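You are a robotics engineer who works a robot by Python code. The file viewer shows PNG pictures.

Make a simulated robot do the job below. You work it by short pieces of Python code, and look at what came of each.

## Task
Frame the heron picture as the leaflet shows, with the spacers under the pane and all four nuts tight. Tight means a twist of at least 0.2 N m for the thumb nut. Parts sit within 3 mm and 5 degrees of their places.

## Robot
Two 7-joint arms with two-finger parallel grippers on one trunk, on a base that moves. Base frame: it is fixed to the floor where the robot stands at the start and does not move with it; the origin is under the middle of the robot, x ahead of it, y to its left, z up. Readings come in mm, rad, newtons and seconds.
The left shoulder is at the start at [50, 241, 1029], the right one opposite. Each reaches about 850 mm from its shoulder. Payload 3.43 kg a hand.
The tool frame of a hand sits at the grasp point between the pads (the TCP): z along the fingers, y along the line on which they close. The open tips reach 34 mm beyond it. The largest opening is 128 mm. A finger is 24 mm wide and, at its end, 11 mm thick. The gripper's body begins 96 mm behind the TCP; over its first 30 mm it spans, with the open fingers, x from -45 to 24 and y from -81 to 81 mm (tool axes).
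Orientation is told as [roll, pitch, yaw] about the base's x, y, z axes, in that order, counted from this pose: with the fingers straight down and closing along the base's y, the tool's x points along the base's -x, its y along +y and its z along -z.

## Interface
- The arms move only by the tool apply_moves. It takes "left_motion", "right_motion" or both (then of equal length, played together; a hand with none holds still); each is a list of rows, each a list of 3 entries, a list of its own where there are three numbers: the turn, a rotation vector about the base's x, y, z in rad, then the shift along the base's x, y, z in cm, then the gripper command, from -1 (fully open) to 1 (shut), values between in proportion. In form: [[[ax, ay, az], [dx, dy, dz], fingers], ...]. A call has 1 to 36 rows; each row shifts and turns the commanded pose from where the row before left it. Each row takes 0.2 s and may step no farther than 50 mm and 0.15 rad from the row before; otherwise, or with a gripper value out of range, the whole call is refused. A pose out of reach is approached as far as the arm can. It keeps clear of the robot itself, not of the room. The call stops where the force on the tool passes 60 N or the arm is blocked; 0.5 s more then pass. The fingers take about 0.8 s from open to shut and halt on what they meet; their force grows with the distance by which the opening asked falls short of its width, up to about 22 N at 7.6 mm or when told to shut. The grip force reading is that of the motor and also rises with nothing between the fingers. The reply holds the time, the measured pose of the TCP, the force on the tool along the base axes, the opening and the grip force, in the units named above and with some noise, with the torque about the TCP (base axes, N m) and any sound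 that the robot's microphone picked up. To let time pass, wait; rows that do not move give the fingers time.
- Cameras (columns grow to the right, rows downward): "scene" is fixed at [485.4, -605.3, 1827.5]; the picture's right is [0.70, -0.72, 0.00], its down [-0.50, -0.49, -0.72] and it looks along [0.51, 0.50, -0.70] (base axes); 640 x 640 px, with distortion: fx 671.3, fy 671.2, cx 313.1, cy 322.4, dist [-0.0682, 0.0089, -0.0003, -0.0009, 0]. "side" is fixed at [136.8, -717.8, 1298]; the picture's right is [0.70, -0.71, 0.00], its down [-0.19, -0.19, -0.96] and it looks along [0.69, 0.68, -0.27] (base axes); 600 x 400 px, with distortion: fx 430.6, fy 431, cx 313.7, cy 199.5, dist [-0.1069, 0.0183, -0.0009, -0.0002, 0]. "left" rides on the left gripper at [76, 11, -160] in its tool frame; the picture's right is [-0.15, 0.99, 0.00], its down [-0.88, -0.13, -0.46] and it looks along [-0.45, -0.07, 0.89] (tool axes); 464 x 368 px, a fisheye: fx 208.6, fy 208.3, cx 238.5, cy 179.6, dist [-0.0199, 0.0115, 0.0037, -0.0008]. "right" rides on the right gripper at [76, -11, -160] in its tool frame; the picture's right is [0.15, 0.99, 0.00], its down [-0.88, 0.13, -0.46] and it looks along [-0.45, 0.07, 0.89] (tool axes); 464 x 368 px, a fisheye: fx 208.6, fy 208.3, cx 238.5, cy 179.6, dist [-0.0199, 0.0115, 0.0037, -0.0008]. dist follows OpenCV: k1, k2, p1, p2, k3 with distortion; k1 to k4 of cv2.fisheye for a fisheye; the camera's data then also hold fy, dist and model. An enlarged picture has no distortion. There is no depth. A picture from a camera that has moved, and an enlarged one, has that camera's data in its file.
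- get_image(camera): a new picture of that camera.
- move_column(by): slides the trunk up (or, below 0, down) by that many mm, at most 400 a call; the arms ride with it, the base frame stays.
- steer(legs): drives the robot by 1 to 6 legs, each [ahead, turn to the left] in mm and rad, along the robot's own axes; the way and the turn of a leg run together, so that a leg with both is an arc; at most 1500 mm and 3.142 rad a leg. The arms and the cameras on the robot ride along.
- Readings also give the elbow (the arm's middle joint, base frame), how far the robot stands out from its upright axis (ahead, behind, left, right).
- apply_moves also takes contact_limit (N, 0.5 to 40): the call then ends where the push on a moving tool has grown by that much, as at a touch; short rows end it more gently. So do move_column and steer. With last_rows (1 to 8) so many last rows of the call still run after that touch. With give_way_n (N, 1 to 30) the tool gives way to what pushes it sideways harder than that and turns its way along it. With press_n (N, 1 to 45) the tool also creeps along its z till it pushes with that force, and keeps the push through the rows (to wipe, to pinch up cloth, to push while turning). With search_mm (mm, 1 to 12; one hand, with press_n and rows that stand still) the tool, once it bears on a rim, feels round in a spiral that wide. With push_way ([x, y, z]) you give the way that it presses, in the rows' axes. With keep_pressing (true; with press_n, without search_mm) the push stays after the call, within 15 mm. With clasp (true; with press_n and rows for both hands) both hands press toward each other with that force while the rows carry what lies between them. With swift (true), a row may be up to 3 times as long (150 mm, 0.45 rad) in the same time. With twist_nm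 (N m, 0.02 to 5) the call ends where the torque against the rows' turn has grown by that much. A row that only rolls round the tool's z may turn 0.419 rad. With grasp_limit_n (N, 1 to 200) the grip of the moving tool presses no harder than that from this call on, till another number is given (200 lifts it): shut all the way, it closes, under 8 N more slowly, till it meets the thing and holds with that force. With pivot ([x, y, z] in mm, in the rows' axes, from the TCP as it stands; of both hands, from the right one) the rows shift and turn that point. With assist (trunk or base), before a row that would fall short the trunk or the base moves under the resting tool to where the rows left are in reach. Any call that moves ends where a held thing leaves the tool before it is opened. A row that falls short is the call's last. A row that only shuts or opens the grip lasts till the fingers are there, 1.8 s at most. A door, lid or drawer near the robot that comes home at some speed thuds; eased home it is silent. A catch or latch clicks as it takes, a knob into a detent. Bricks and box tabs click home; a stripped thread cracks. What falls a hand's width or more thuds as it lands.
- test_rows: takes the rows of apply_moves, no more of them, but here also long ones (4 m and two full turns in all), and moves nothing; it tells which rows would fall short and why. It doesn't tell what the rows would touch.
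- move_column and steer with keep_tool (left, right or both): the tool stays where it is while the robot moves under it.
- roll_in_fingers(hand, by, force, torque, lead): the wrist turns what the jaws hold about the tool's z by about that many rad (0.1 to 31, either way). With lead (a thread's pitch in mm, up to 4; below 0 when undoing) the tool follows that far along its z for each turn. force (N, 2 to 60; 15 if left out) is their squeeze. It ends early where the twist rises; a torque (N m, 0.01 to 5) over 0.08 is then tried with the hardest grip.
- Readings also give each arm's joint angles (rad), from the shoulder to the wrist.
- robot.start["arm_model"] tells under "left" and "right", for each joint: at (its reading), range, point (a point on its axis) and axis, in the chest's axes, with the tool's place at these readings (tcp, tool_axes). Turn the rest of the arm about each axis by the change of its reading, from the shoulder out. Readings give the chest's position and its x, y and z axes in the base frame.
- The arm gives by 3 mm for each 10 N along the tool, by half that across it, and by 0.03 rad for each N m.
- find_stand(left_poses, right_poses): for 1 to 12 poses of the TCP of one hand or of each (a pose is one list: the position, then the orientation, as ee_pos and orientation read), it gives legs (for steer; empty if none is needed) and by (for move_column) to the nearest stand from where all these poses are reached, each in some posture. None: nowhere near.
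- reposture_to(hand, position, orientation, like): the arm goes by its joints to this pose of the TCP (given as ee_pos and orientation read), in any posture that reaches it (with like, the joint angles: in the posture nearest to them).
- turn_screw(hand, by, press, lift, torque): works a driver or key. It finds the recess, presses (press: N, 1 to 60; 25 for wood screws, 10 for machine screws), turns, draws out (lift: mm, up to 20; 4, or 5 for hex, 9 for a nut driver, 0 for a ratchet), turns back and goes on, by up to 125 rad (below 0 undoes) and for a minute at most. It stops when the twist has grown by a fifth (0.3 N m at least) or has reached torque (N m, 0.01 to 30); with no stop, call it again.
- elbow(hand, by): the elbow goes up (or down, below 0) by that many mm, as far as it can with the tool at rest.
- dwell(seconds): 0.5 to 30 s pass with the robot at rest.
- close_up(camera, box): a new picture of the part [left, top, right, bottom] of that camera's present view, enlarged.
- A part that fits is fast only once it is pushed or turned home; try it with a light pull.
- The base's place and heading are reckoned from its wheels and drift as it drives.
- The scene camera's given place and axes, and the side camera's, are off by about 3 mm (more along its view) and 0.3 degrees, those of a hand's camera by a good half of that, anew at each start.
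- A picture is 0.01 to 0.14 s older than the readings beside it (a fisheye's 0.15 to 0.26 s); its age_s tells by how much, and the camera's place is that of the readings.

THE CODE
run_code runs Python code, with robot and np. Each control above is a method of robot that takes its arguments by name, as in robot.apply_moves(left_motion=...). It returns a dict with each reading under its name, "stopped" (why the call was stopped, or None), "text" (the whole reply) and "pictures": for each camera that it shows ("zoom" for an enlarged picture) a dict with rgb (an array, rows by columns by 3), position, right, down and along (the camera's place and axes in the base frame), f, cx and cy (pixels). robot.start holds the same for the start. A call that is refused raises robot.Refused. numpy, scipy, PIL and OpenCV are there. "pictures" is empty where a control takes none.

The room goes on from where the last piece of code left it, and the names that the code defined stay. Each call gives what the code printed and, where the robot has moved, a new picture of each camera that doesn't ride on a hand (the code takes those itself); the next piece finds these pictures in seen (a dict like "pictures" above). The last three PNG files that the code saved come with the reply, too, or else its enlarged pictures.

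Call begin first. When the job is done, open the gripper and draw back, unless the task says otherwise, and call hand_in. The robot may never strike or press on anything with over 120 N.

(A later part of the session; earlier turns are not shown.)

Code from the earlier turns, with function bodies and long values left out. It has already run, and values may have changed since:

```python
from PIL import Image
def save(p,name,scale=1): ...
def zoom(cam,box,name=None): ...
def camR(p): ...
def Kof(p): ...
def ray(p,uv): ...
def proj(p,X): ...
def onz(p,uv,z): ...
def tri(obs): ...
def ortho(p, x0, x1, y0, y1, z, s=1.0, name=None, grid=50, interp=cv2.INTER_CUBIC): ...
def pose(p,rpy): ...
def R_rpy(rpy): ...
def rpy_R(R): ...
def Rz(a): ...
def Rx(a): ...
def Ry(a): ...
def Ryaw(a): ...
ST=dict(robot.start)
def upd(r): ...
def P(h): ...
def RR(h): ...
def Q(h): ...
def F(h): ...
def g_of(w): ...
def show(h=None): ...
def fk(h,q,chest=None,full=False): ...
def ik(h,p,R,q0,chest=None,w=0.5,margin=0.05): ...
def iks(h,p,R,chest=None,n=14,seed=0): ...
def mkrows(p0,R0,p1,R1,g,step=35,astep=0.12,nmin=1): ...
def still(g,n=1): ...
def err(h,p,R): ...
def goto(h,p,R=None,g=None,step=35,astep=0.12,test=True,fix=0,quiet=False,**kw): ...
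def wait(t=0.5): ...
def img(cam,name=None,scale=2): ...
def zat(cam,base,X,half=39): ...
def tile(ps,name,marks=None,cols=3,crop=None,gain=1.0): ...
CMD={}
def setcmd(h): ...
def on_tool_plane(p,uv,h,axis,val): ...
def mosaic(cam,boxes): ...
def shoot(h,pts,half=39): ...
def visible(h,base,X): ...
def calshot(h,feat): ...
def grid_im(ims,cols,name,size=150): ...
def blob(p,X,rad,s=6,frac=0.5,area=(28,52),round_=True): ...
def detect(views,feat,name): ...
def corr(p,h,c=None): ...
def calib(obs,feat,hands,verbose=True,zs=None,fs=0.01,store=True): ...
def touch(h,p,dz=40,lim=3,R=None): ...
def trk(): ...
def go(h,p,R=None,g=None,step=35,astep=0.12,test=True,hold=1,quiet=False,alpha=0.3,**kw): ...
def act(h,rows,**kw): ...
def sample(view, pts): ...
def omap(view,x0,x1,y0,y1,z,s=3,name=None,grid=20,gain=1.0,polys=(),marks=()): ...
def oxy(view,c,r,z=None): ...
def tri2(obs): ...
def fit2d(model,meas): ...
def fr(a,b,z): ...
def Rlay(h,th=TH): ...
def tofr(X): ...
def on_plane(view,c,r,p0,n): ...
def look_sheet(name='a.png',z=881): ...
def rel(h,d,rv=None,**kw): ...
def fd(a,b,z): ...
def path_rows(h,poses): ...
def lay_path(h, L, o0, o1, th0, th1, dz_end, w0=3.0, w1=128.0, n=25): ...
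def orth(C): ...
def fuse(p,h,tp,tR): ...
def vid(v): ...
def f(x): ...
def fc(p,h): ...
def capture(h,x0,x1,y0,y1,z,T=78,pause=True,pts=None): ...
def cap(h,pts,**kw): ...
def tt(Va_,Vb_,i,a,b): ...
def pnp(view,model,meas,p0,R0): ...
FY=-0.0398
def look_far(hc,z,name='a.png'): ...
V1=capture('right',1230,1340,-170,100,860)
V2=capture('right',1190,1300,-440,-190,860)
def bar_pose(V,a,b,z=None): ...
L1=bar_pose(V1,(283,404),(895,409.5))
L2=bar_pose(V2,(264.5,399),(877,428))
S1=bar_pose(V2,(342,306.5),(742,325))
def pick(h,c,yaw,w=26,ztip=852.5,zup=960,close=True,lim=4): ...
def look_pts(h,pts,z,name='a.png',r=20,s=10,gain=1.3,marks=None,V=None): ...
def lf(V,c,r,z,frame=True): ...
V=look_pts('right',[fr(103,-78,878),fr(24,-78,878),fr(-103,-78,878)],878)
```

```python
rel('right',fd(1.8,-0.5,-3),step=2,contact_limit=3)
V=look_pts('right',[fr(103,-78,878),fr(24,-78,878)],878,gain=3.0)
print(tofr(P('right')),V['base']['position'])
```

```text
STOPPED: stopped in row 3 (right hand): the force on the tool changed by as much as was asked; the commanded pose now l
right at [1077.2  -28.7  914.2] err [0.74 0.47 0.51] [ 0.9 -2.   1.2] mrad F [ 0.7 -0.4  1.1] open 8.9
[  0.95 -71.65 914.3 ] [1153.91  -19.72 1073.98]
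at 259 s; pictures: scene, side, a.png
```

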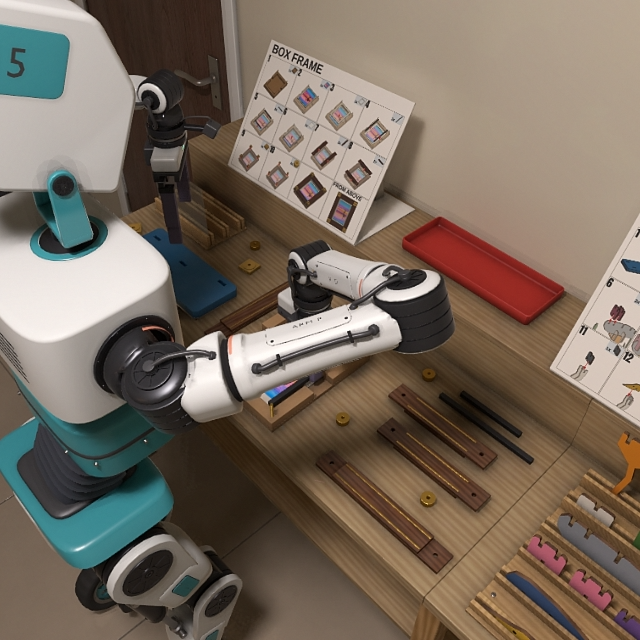

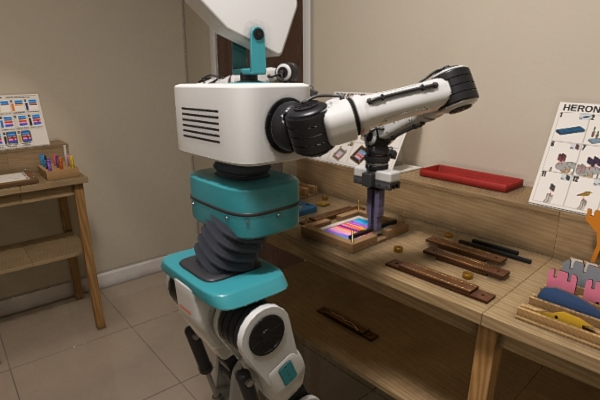

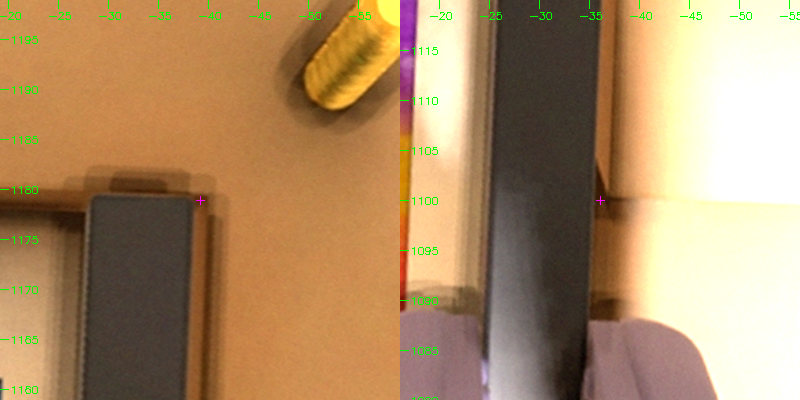

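```python
show('right')
zoom('side',[330,205,396,249],'c.png')
RV=Ryaw(np.pi/2)
Rlook=Rx(-0.5)@Ryaw(np.pi/2)
t=robot.test_rows(left_motion=mkrows(*CMD['left'],[980,190,1030],Ryaw(np.pi/2),-1)); print(t['text'])
go('left',[985,170,1030],Ryaw(np.pi/2))
V=look_pts('left',[fr(-103,-78,878),fr(-24,-78,878)],878,gain=1.6); save(V['base'],'b.png',2); print(V['base']['position'])
```

```text
right p [1077.2  -28.8  914.3] rpy [0.003, -0.002, 3.099] F [ 0.6  0.5 -0.1] T [0.01, 0.06, -0.02] open 8.9 gf 22.0 q [ 1.9   0.6  -2.12  2.05 -1.48  1.14  1.35] elb [988.0, -287.0, 1278.5]
every row is in reach
left at [ 986.3  170.  1029.8] err [-1.3  0.   0.2] [-5.   2.  -4.2] mrad F [ 0.4  0.6 -0.2] open 128.2
[ 972.67   91.87 1187.86]
at 262 s; pictures: scene, side, c.png, a.png, b.png
```

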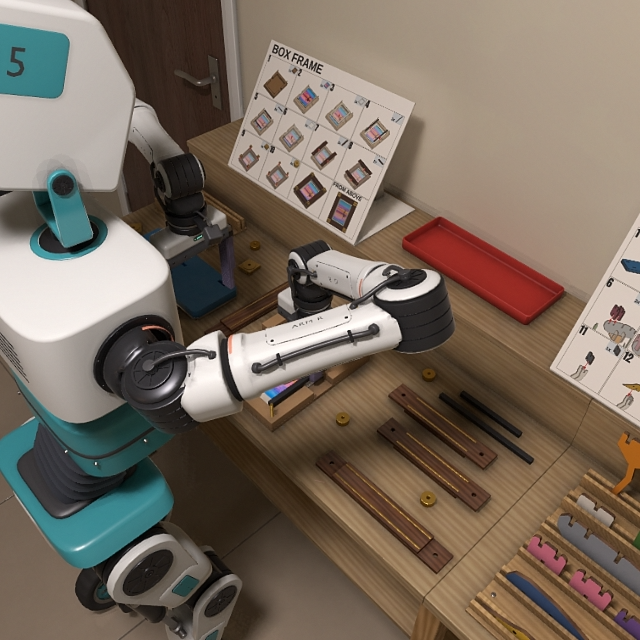

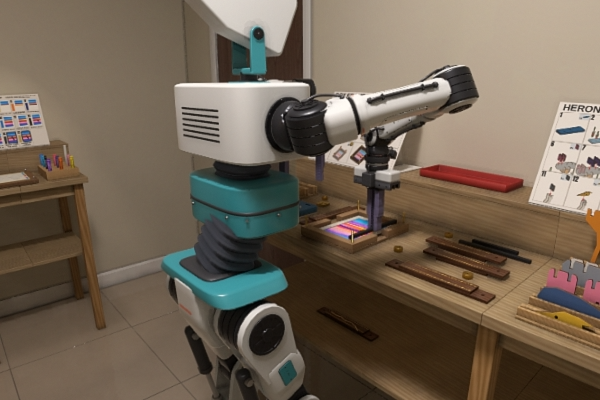

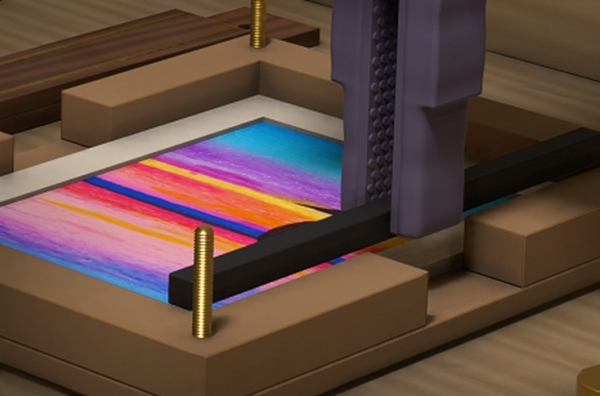

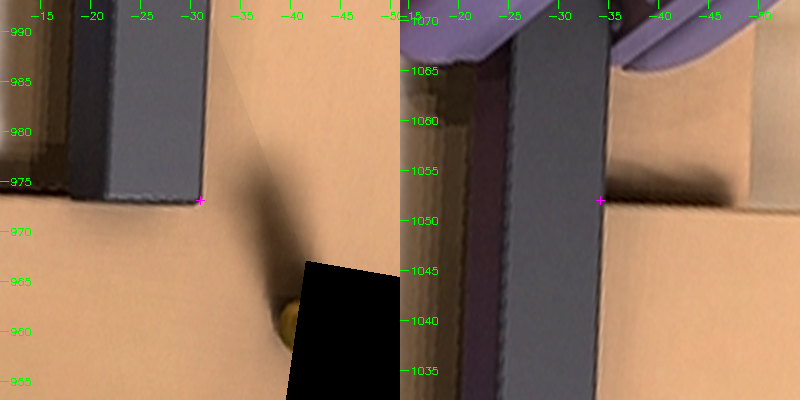

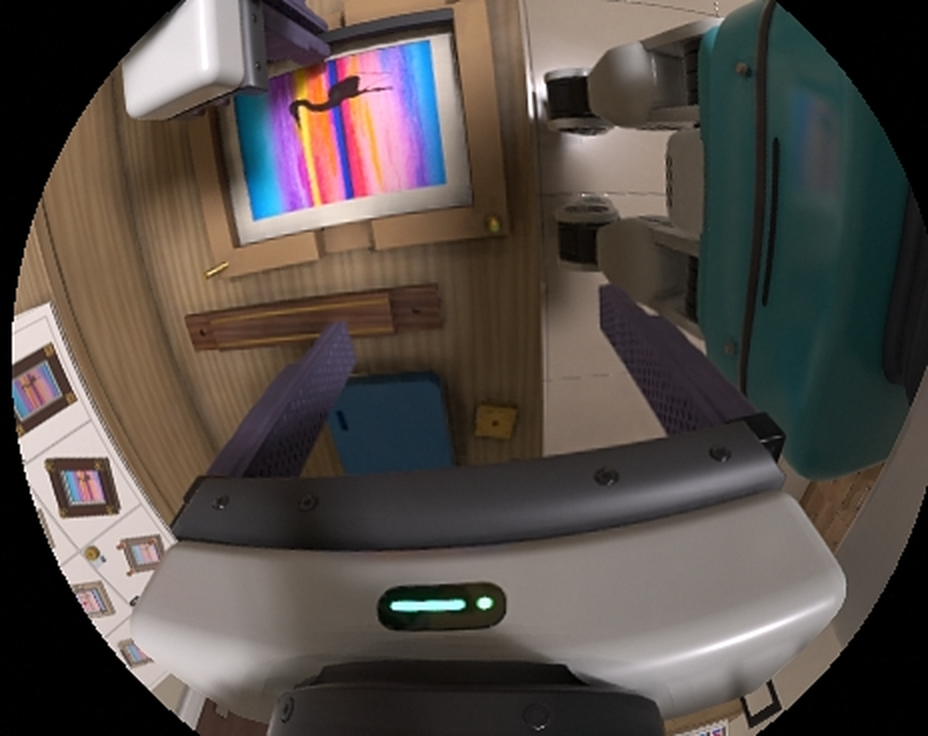

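```python
rel('right',fd(1.2,0,1.0),step=2)
V=look_pts('left',[fr(-103,-74,878)],878,gain=1.6,r=15,s=14)
V2=look_pts('right',[fr(103,-74,878)],878,'b.png',gain=3.0,r=15,s=14)
```

```text
right at [1079.3  -28.3  917. ] err [-0.9  -0.45 -1.8 ] [ 1.  1. -0.] mrad F [ 0.2 -0.1 -0.1] open 8.9
at 264 s; pictures: scene, side, a.png, b.png
```

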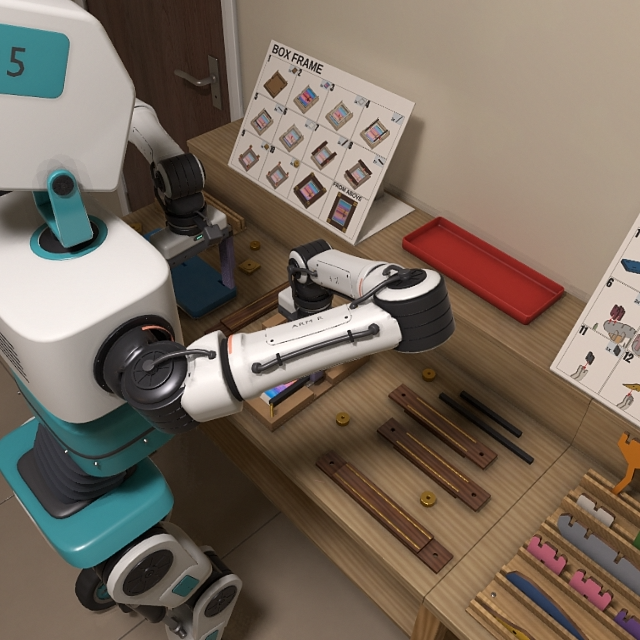

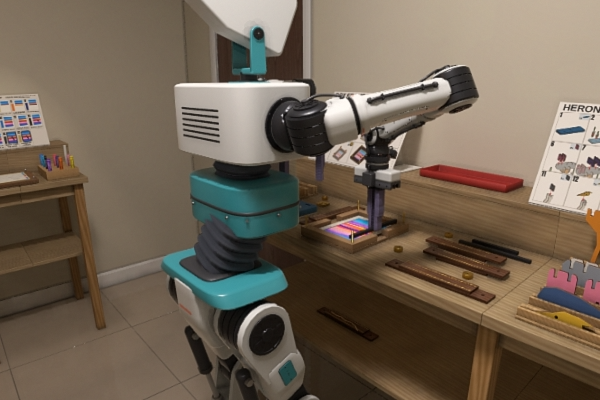

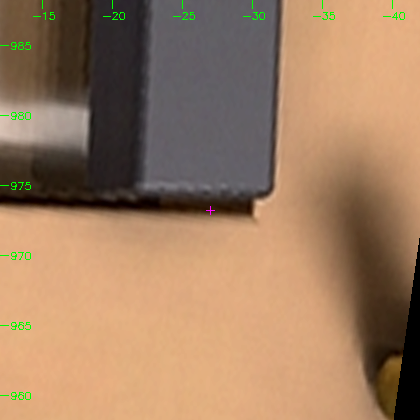

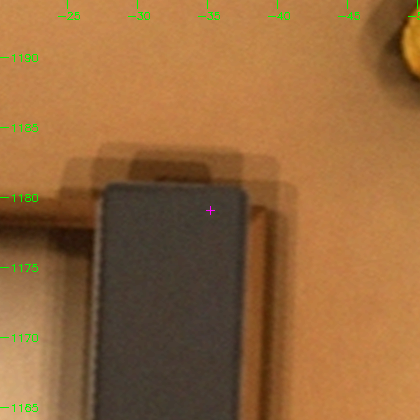

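```python
r=rel('right',fd(-0.4,0,-6),step=1,contact_limit=2.5); show('right')
V=look_pts('left',[fr(-103,-74,878)],878,gain=1.6,r=15,s=14)
V2=look_pts('right',[fr(103,-74,878)],878,'b.png',gain=3.0,r=15,s=14)
```

```text
right at [1077.6  -28.   910. ] err [ 0.4  -0.73 -0.8 ] [0. 1. 0.] mrad F [-0.5 -0.4 -0.2] open 8.9
right p [1077.6  -28.   910. ] rpy [0.003, -0.002, 3.099] F [-0.5 -0.4 -0.2] T [-0.04, -0.05, -0.01] open 8.9 gf 21.9 q [ 1.89  0.6  -2.13  2.04 -1.49  1.13  1.35] elb [989.3, -284.3, 1274.1]
at 267 s; pictures: scene, side, a.png, b.png
```

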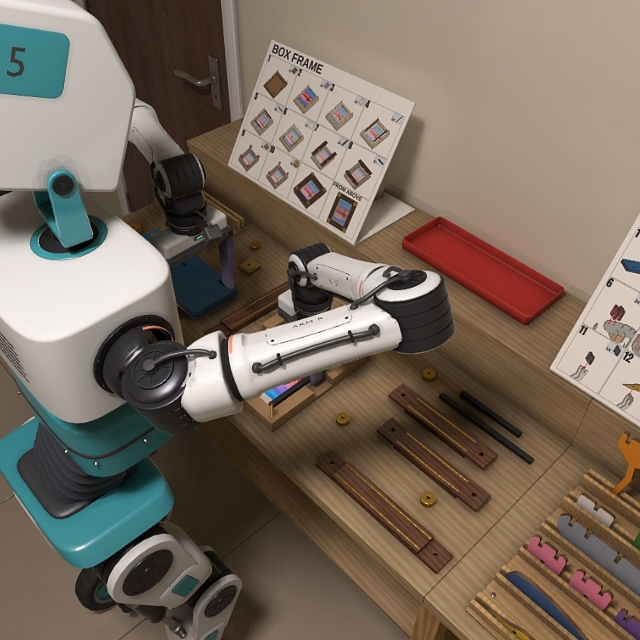

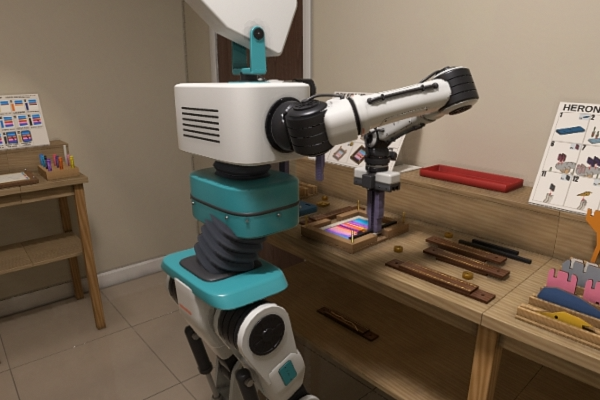

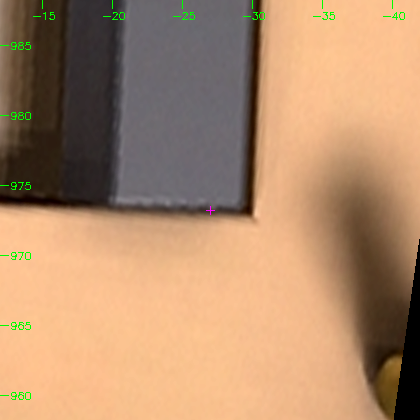

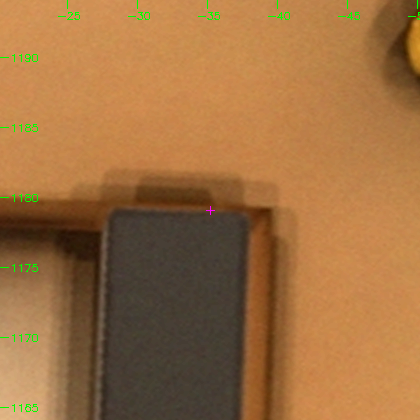

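```python
r=rel('right',fd(0.2,-1.2,-5.5),step=1.5,contact_limit=3)
r=rel('right',fd(0,-1.2,0),step=0.6,contact_limit=2.5)
r=rel('right',fd(0,0,-5),step=1,contact_limit=3); print(tofr(P('right')))
act('right',still(g_of(16),3)); show('right')
rel('right',[0,0,25],step=6,contact_limit=3); rel('right',[0,0,50])
V=look_pts('left',[fr(-103,-74,878)],875,gain=1.6,r=15,s=14)
V2=look_pts('right',[fr(103,-74,878)],875,'b.png',gain=2.0,r=15,s=14); zoom('side',[290,170,410,250],'c.png')
```

```text
right at [1078.9  -29.3  904.1] err [-0.75 -0.64 -0.4 ] [ 1.  1. -0.] mrad F [ 0.6  0.  -0.2] open 8.9
right at [1077.8  -31.4  905.2] err [ 0.3   0.26 -1.5 ] [-2.   1.1 -3. ] mrad F [0.7 0.5 0.9] open 8.9
STOPPED: stopped in row 5 (right hand): the force on the tool changed by as much as was asked; the commanded pose now l
right at [1077.3  -30.5  901.9] err [ 0.8  -0.64 -3.2 ] [ 0.  1. -1.] mrad F [ 0.8 -0.4 -0.4] open 8.9
[  1.12 -73.34 901.9 ]
right p [1077.3  -30.5  901.9] rpy [0.003, -0.002, 3.1] F [0.2 0.2 0.6] T [0.01, -0.01, 0.01] open 16.1 gf 0.1 q [ 1.87  0.6  -2.14  2.04 -1.51  1.12  1.35] elb [992.4, -287.0, 1269.7]
right at [1079.1  -29.2  928.2] err [-1.8 -1.3 -1.3] [-2.   0.1  0. ] mrad F [0.1 0.4 0.1] open 16.1
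right at [1077.2  -30.7  976.1] err [0.1 0.2 0.8] [-2.   0.1  0. ] mrad F [ 0.1  1.  -0.6] open 16.1
at 276 s; pictures: scene, side, a.png, b.png, c.png
```

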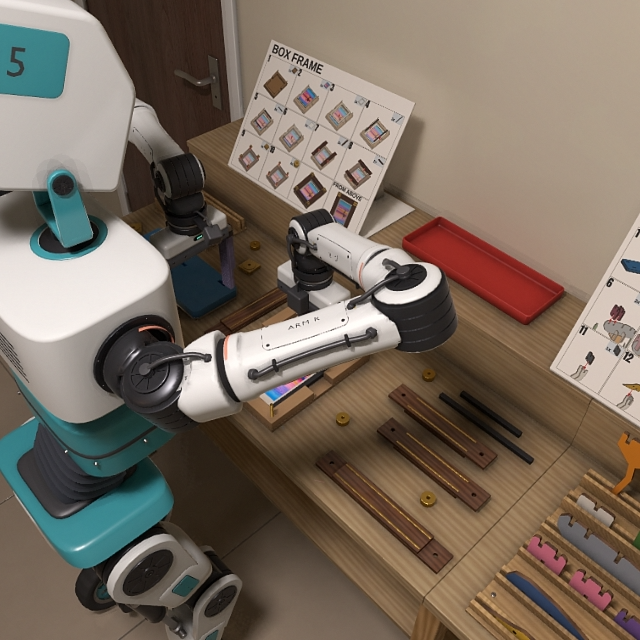

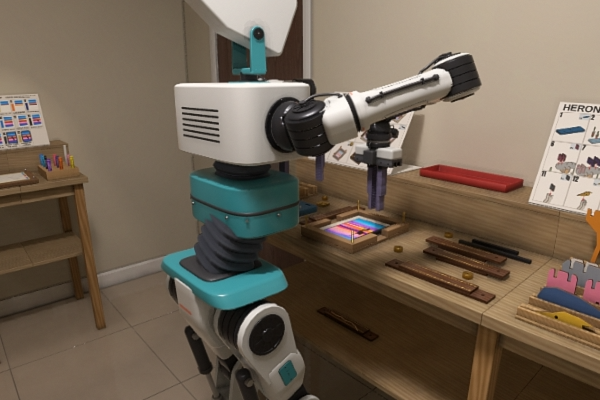

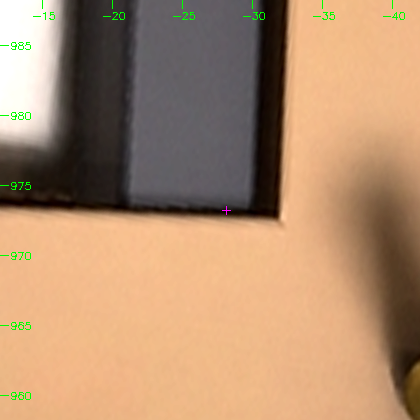

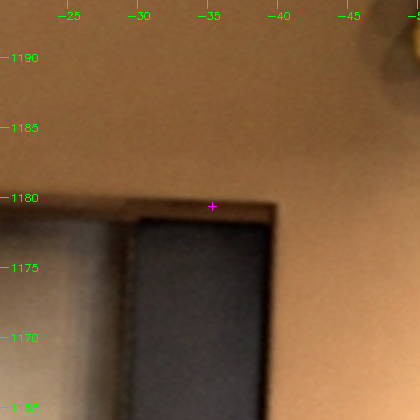

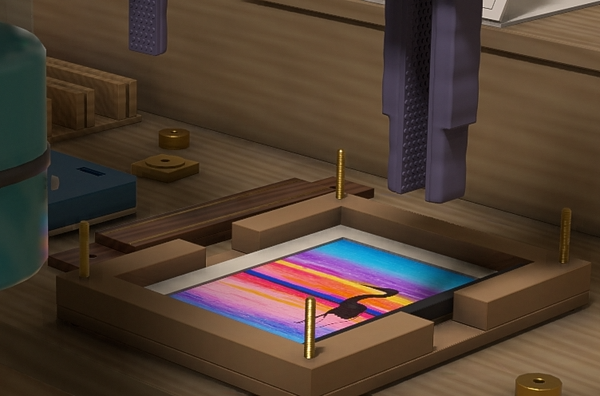

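```python
go('left',[990,285,1030],Ryaw(np.pi/2),quiet=True)
go('right',[1150,-200,1000],Ryaw(-2.2),quiet=True)
def pick(h,c,yaw,w=26,ztip=852.5,zup=960,close=True,lim=4):
    R=Ryaw(yaw)
    go(h,[c[0],c[1],zup],R,g=g_of(w),hold=2,quiet=True)
    go(h,[c[0],c[1],ztip+34+22],R,step=15,contact_limit=lim,quiet=True)
    go(h,[c[0],c[1],ztip+34+12],R,step=5,contact_limit=lim,quiet=True,alpha=0.5)
    r=go(h,[c[0],c[1],ztip+34],R,step=4,contact_limit=lim)
    if r['stopped']: raise RuntimeError('touched')
    if close:
        act(h,still(1.,4)); print('grip',ST[h+'_opening'],ST[h+'_gripper_force'],F(h),P(h))
pick('right',L2[0],L2[1]-np.pi,w=21)
rel('right',[0,0,30],step=8); rel('right',[-20,20,60])
go('right',fr(0,-60,980),Ryaw(-np.pi+FY),quiet=True)
go('right',fr(0,71,960),Ryaw(-np.pi+FY))
go('right',fr(0.5,71,918),step=12,contact_limit=3)
V=look_pts('left',[fr(-103,74,878)],878,gain=1.6,r=15,s=14)
V2=look_pts('right',[fr(103,74,878)],878,'b.png',gain=3.0,r=15,s=14); print(V['base']['position'],V2['base']['position'])
```

```text
right at [1222.3 -319.7  887.3] err [-0.13 -0.55 -0.8 ] [2.1 1.9 0.9] mrad F [-0.9  0.2 -0.7] open 20.8
grip 9.0 21.8 [ 0.2 -0.6  0.1] [1222.3 -319.6  887.3]
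right at [1222.5 -320.   916.6] err [-0.29 -0.08  0.14] [1.5 1.3 0.6] mrad F [0.3 0.4 0.4] open 9.0
right at [1203.6 -298.   975.4] err [-1.39 -2.08  1.34] [1.5 1.3 0.6] mrad F [ 0.  -0.5  0. ] open 9.0
right at [1083.4  115.7  961.3] err [-1.48 -1.93 -1.3 ] [ 1.9 -2.1 -1.2] mrad F [-0.2  0.  -0.6] open 9.0
right at [1082.   113.2  916.8] err [0.42 0.56 1.2 ] [ 2.3 -3.5 -0.9] mrad F [-0.2 -0.3 -0.7] open 9.0
[ 976.55  206.28 1187.75] [1158.26  122.63 1077.11]
at 298 s; pictures: scene, side, a.png, b.png
```

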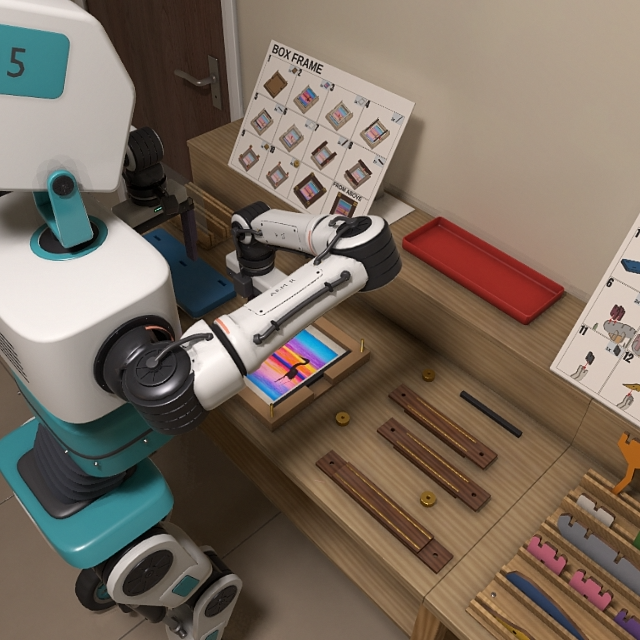

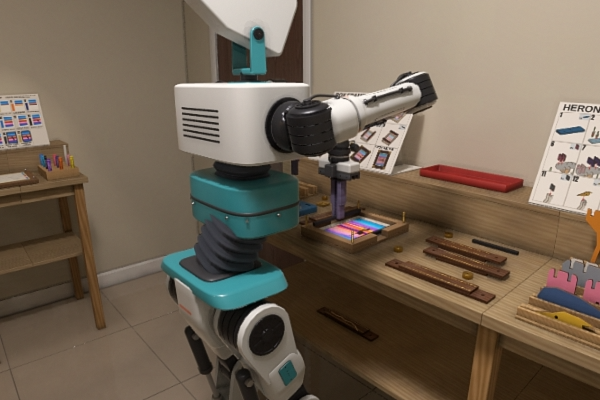

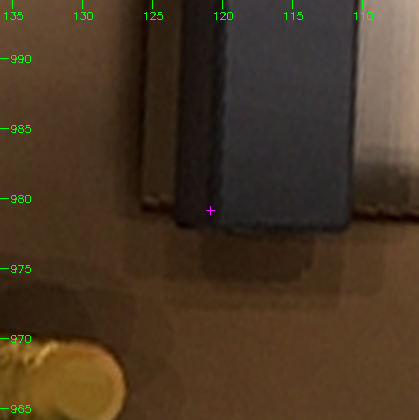

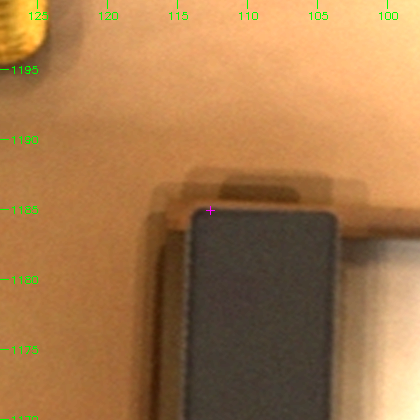

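```python
rel('right',fd(1.6,-0.3,-0.8),step=2)
V=look_pts('left',[fr(-103,74,878)],878,gain=2.5,r=15,s=14)
r=rel('right',fd(0,0,-7),step=1,contact_limit=2.5); show('right')
V=look_pts('left',[fr(-103,74,878)],878,'b.png',gain=2.5,r=15,s=14)
V2=look_pts('right',[fr(103,74,878)],878,'c.png',gain=2.5,r=15,s=14)
```

```text
right at [1083.3  112.5  917.7] err [ 0.58  0.73 -0.86] [ 1.6 -2.4 -0.6] mrad F [-0.3 -0.5 -0.7] open 9.0
STOPPED: stopped in row 5 (right hand): the force on the tool changed by as much as was asked; the commanded pose now l
right at [1082.9  114.1  914.2] err [ 0.98 -0.87 -4.36] [1.9 6.5 1.4] mrad F [ 0.3 -0.8 -0.3] open 9.0
right p [1082.9  114.1  914.2] rpy [0.003, 0.005, 3.101] F [ 0.3 -0.8 -0.3] T [0.0, -0.02, 0.01] open 9.0 gf 21.9 q [ 1.8   0.17 -1.98  1.78 -1.42  1.18  1.54] elb [1041.6, -161.1, 1263.0]
at 302 s; pictures: scene, side, a.png, b.png, c.png
```

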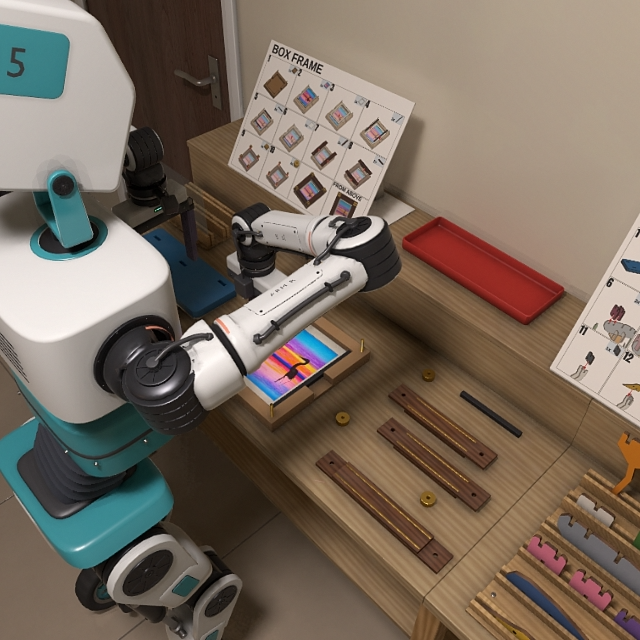

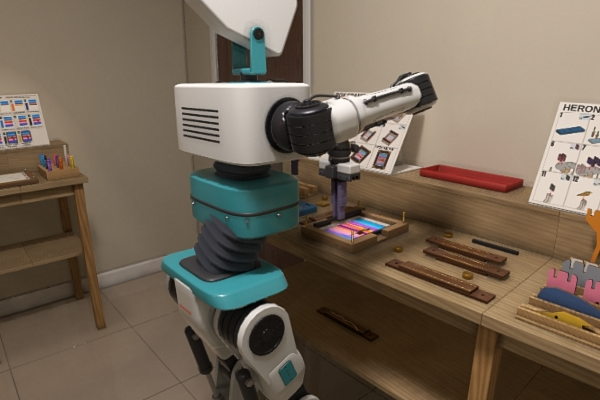

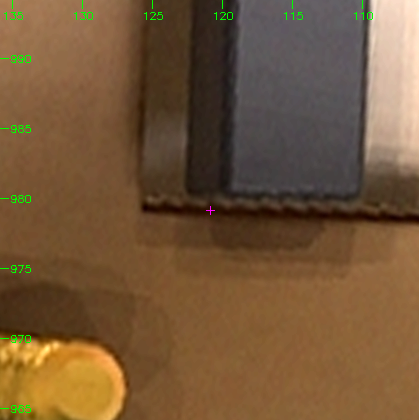

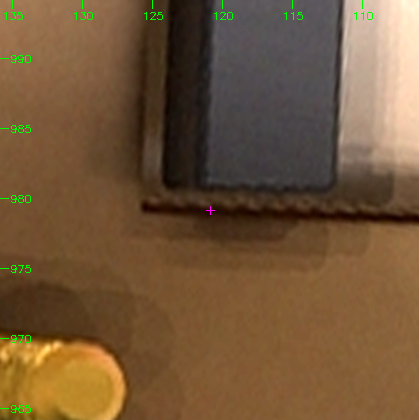

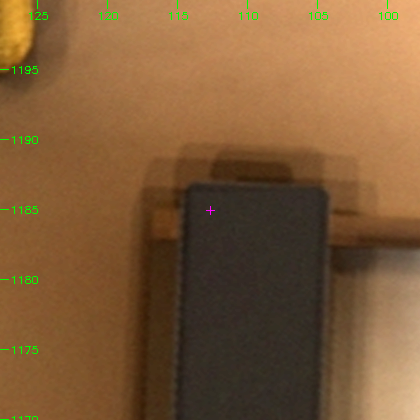

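```python
rel('right',fd(-1.0,-0.3,0.6),step=2)
V=look_pts('left',[fr(-103,74,878)],878,gain=2.5,r=15,s=14)
r=rel('right',fd(0,0,-6),step=1,contact_limit=2.5); show('right')
V=look_pts('left',[fr(-103,74,878)],878,'b.png',gain=2.5,r=15,s=14)
V2=look_pts('right',[fr(103,74,878)],878,'c.png',gain=2.5,r=15,s=14)
```

```text
right at [1082.5  112.2  915. ] err [-0.61  1.64 -0.2 ] [0. 0. 0.] mrad F [0.  0.6 0.1] open 9.0
right at [1081.9  113.3  910.4] err [-0.01  0.54 -1.6 ] [0. 0. 0.] mrad F [ 0.1 -0.1 -0.3] open 9.0
right p [1081.9  113.3  910.4] rpy [0.003, 0.005, 3.101] F [ 0.1 -0.1 -0.3] T [-0.01, -0.01, 0.01] open 9.0 gf 21.8 q [ 1.79  0.17 -1.98  1.79 -1.43  1.17  1.54] elb [1042.0, -163.3, 1258.3]
at 307 s; pictures: scene, side, a.png, b.png, c.png
```

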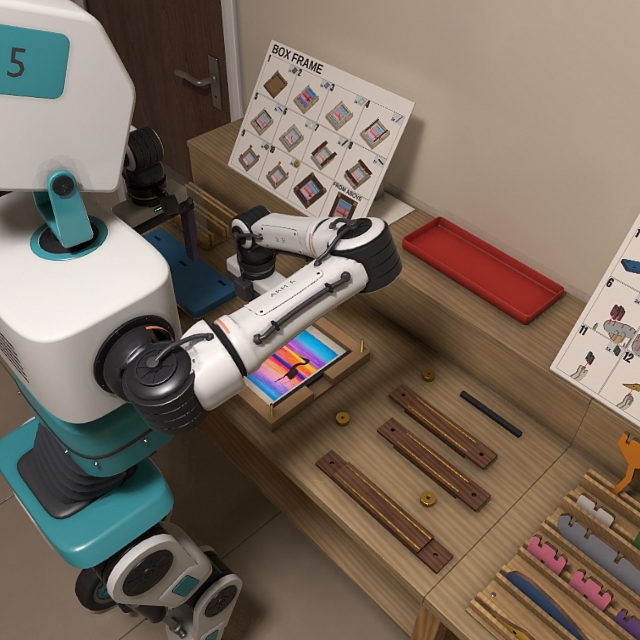

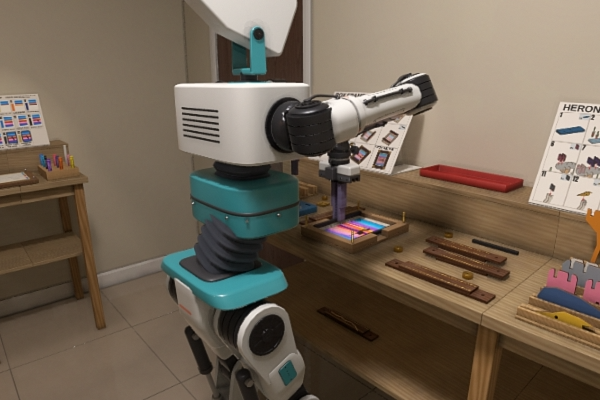

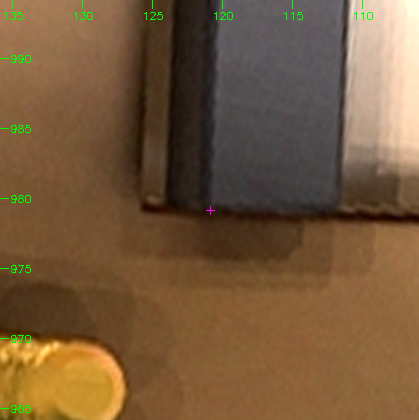

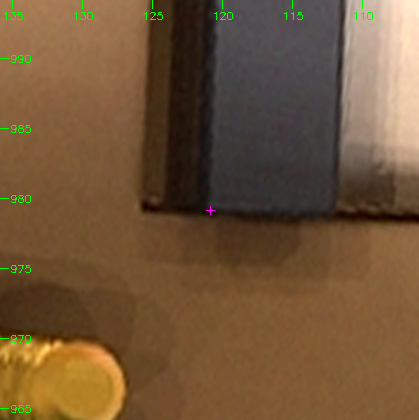

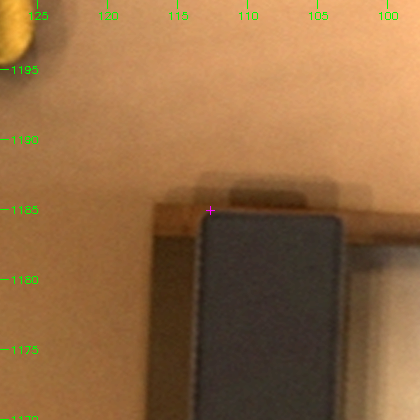

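```python
r=rel('right',fd(0.4,1.6,-4.5),step=1.5,contact_limit=3)
r=rel('right',fd(0,1.4,0),step=0.6,contact_limit=2.5)
r=rel('right',fd(0,0,-5),step=1,contact_limit=3); print(tofr(P('right')))
act('right',still(g_of(16),3)); show('right')
rel('right',[0,0,25],step=6,contact_limit=3); rel('right',[0,0,50],g=-1)
go('left',[1000,400,1040],quiet=True)
go('right',[1030,30,1000],Ryaw(-np.pi))
Vf=capture('right',950,1210,-60,145,875); omap(Vf,945,1220,-75,160,875.5,4,'a.png',gain=1.3);
```

```text
right at [1082.8  114.8  904.8] err [-0.45  0.62 -0.5 ] [0. 0. 0.] mrad F [-0.8  0.  -0.7] open 9.0
right at [1082.3  114.3  904.7] err [ 0.11  2.52 -0.4 ] [ 3.   0.9 -1. ] mrad F [ 0.1 -0.2 -0.1] open 9.0
STOPPED: stopped in row 6 (right hand): the force on the tool changed by as much as was asked; the commanded pose now l
right at [1082.3  115.7  902.3] err [ 0.11  1.12 -3.  ] [-4.3 -6.8 -2. ] mrad F [-0.1  0.3  0.6] open 9.0
[  0.3   72.94 902.3 ]
right p [1082.3  115.7  902.3] rpy [-0.001, -0.002, 3.103] F [ 1.1  0.1 -0.4] T [0.0, -0.02, 0.01] open 16.0 gf 0.1 q [ 1.77  0.17 -1.99  1.77 -1.44  1.16  1.54] elb [1044.4, -158.6, 1254.5]
right at [1082.9  114.4  927.6] err [-0.6  1.3 -0.3] [0. 1. 3.] mrad F [-0.4  0.5  0.3] open 16.0
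right at [1082.   115.2  978.3] err [ 0.3  0.5 -1. ] [ 2.9 -2.1 -1. ] mrad F [-0.2  0.2 -0.3] open 96.0
right at [1029.2   32.2  999.8] err [ 0.8 -2.2  0.2] [ 0.   0.  -0.6] mrad F [0.1 1.3 0.1] open 127.9
at 318 s; pictures: scene, side, a.png
```

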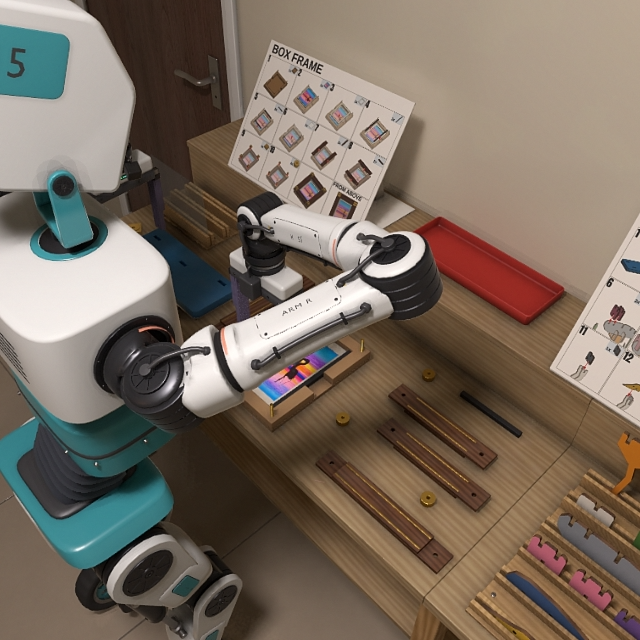

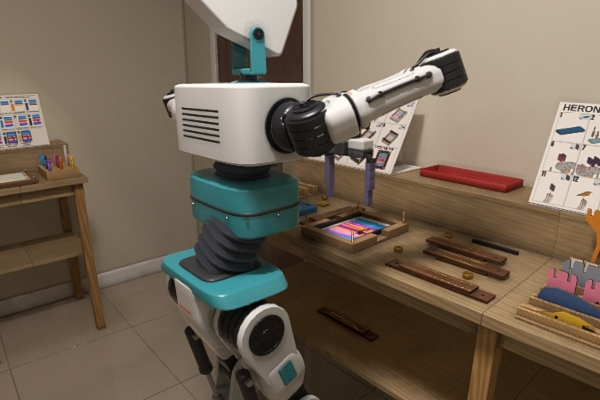

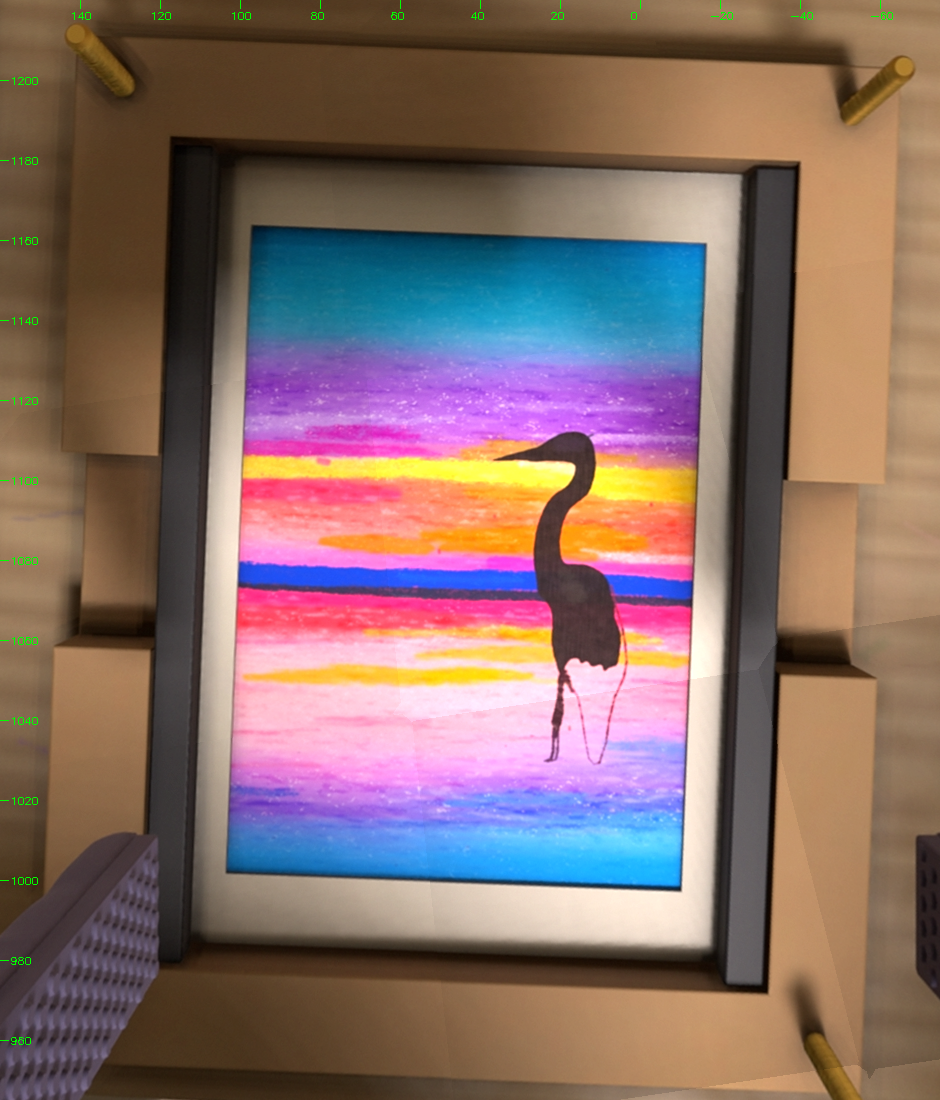

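```python
for z,q in ((878,[(171,137),(800,162),(768,993)]),(912.5,[(76,35),(904,66)])): print([tofr(oxy(Vf,*a,z)) for a in q])
print([tofr(oxy(Vf,*a)) for a in [(212,148),(758,168),(727,984),(182,962)]])
go('right',[1150,-200,1000],Ryaw(-2.2),g=g_of(26),quiet=True)
pick('right',S1[0],S1[1]-np.pi,w=24)
rel('right',[0,0,30],step=8); rel('right',[-20,20,60])
go('right',fr(83,0,970),Ryaw(-np.pi/2+FY))
go('right',fr(83,0,914),step=12,contact_limit=3)
V=look_pts('right',[fr(83,67,875.5),fr(95,15,875.5)],875.5,gain=2.5,r=15,s=14); print(V['base']['position']);save(V['base'],'b.png',2)
```

```text
[array([102.92,  77.92, 878.  ]), array([102.93, -78.06, 878.  ]), array([-103.13,  -78.33,  878.  ])]
[array([114.83,  90.02, 912.5 ]), array([115.26, -90.05, 912.5 ])]
[array([101.26,  68.25, 875.5 ]), array([101.7 , -68.34, 875.5 ]), array([-102.45,  -68.71,  875.5 ]), array([-102.37,   67.65,  875.5 ])]
right at [1255.7 -310.5  886. ] err [-0.95 -0.17  0.5 ] [ 1. -1.  1.] mrad F [ 0.3 -0.1  0.1] open 24.1
grip 8.9 21.7 [0.1 0.1 0.2] [1255.7 -310.5  885.9]
right at [1253.4 -309.7  914.8] err [ 1.63 -0.92  1.55] [ 0.7 -0.7  0.7] mrad F [-0.4  0.4 -1.2] open 8.9
right at [1235.8 -290.6  975.5] err [-0.76 -0.02  0.85] [ 0.6 -2.7  0.7] mrad F [ 0.2 -0.8  0.4] open 8.9
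right at [1161.9   39.   969. ] err [0.13 0.53 1.  ] [-0.9  2.   0.4] mrad F [ 0.6 -0.2 -0.5] open 8.9
right at [1160.4   39.2  915.5] err [ 1.63  0.33 -1.5 ] [0.4 1.4 0.3] mrad F [ 0.1 -0.1  0. ] open 8.9
[1151.85  115.59 1074.52]
at 336 s; pictures: scene, side, a.png, b.png
```

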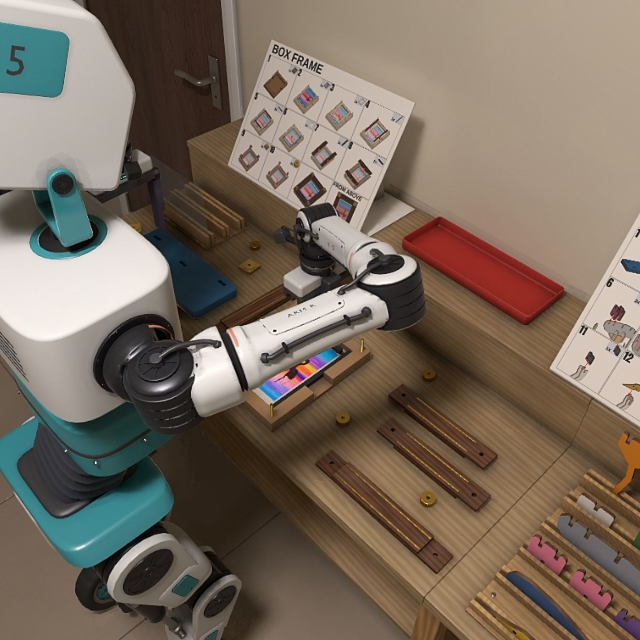

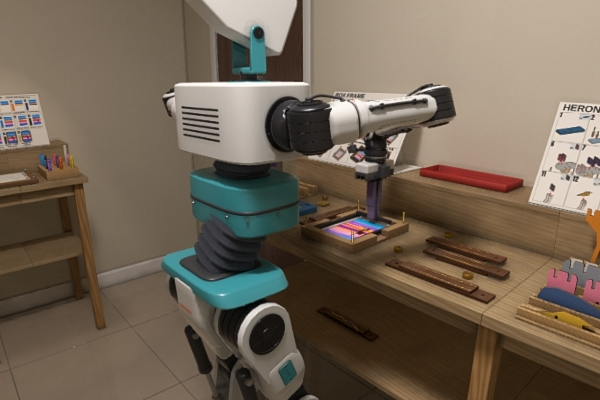

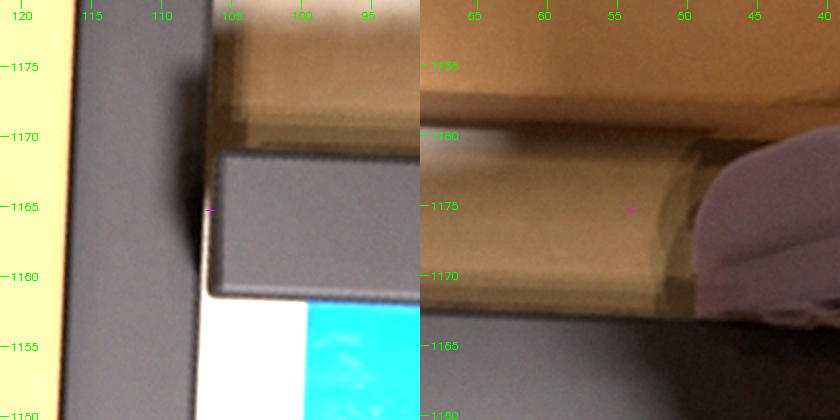

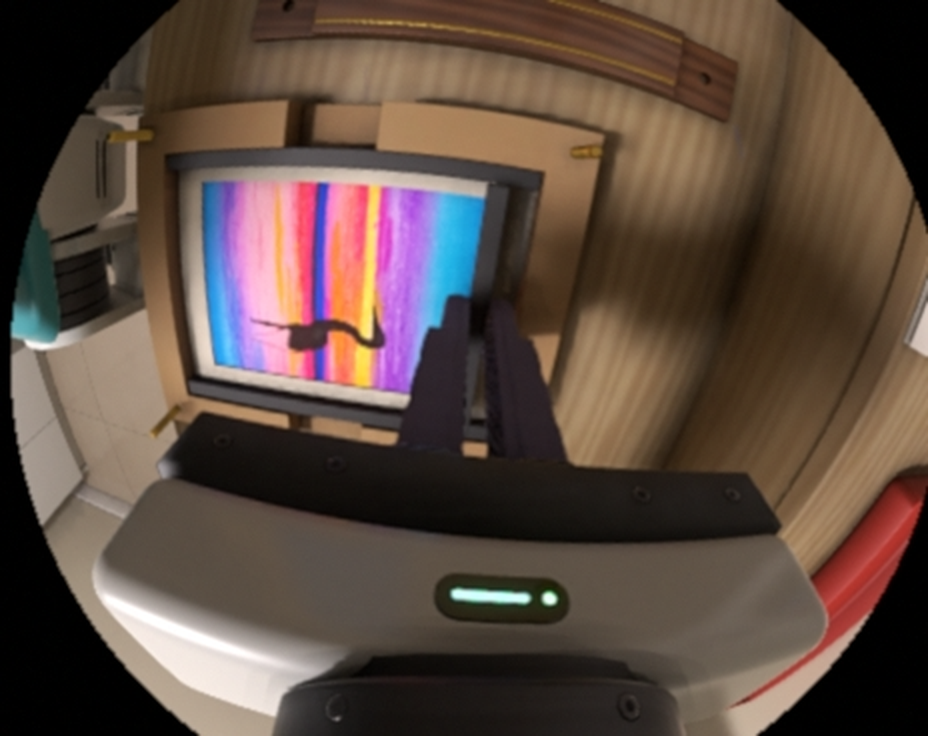

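```python
rel('right',fd(0.3,-0.7,-1.5),step=2)
V=look_pts('right',[fr(83,67,875.5)],875.5,gain=2.0,r=15,s=14)
r=rel('right',fd(0,0,-16),step=1.2,contact_limit=3); show('right'); print(tofr(P('right')))
V=look_pts('right',[fr(83,67,875.5),fr(95,15,875.5)],875.5,'b.png',gain=2.0,r=15,s=14)
```

```text
right at [1164.1   38.8  913.6] err [-2.28 -0.08 -0.65] [-0.8  1.   0.2] mrad F [-0.8  0.6 -0.1] open 8.9
STOPPED: stopped in row 13 (right hand): the force on the tool changed by as much as was asked; the commanded pose now 
right at [1163.    39.6  900.7] err [-1.18 -0.88 -3.75] [0.2 1.  0.2] mrad F [ 0.1 -0.3  1. ] open 8.9
right p [1163.    39.6  900.7] rpy [0.002, 0.0, -1.611] F [ 0.1 -0.3  1. ] T [-0.04, 0.02, 0.02] open 8.9 gf 22.2 q [ 1.68  0.36 -1.93  1.6  -1.47  1.25 -0.36] elb [1033.4, -217.9, 1228.5]
[ 83.96   0.11 900.7 ]
at 341 s; pictures: scene, side, a.png, b.png
```

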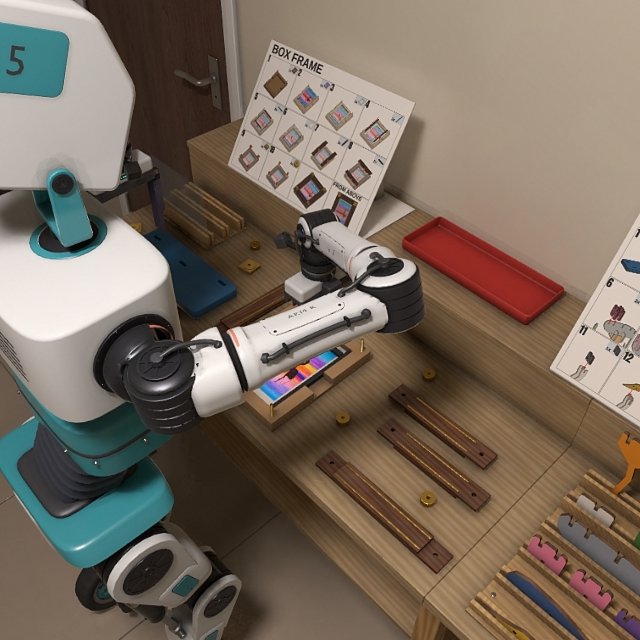

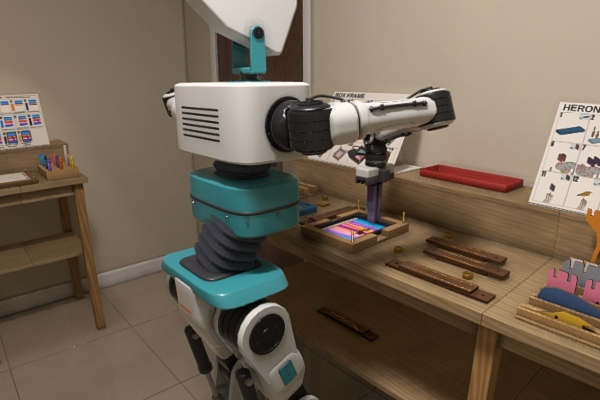

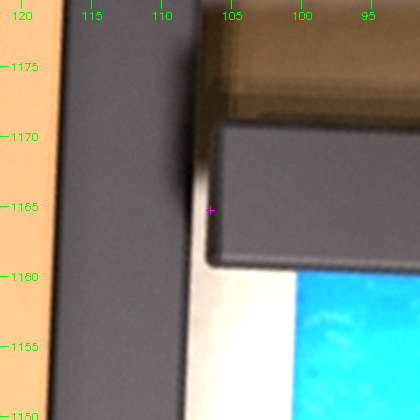

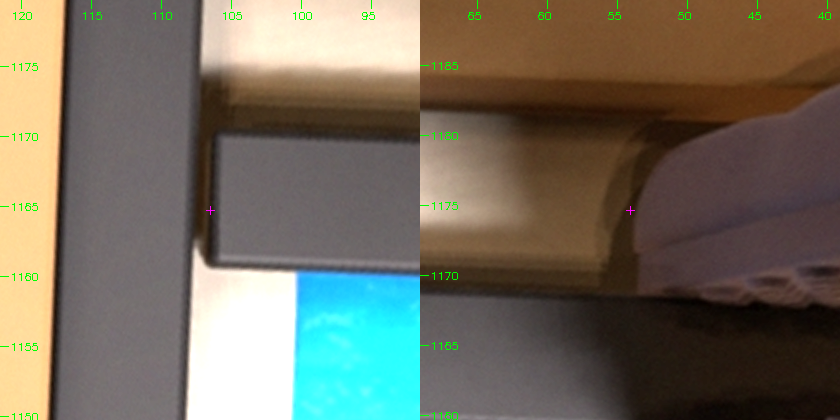

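```python
act('right',still(g_of(13.5),3)); show('right')
rel('right',[0,0,20],step=4,contact_limit=3)
go('right',fr(60,0,921),g=1.,hold=2)
go('right',fr(60,0,901),step=4,contact_limit=3)
r=go('right',fr(78,0,901),step=2,contact_limit=3)
V=look_pts('right',[fr(95,62,875.5),fr(95,20,875.5)],875.5,'a.png',gain=2.0,r=20,s=10)
```

```text
right p [1163.    39.7  900.7] rpy [0.002, 0.0, -1.611] F [-0.5 -0.8  0. ] T [-0.01, -0.03, 0.01] open 12.9 gf 0.1 q [ 1.68  0.36 -1.93  1.6  -1.47  1.25 -0.36] elb [1032.5, -215.0, 1231.4]
right at [1162.1   38.9  920.9] err [ 0.9  0.7 -0.2] [0. 0. 0.] mrad F [-0.5 -0.1  1.5] open 12.9
right at [1138.    38.9  921.4] err [ 1.05  1.54 -0.4 ] [ 0.  1. -0.] mrad F [0.3 0.  0.9] open 0.3
right at [1138.8   40.2  901.1] err [ 0.25  0.24 -0.1 ] [-0.  -0.3  0. ] mrad F [-0.8 -0.4  0.7] open 0.3
right at [1158.1   40.2  902. ] err [-1.06 -0.47 -1.  ] [-0.  -0.2 -2. ] mrad F [0.7 1.  0.1] open 0.3
at 349 s; pictures: scene, side, a.png
```

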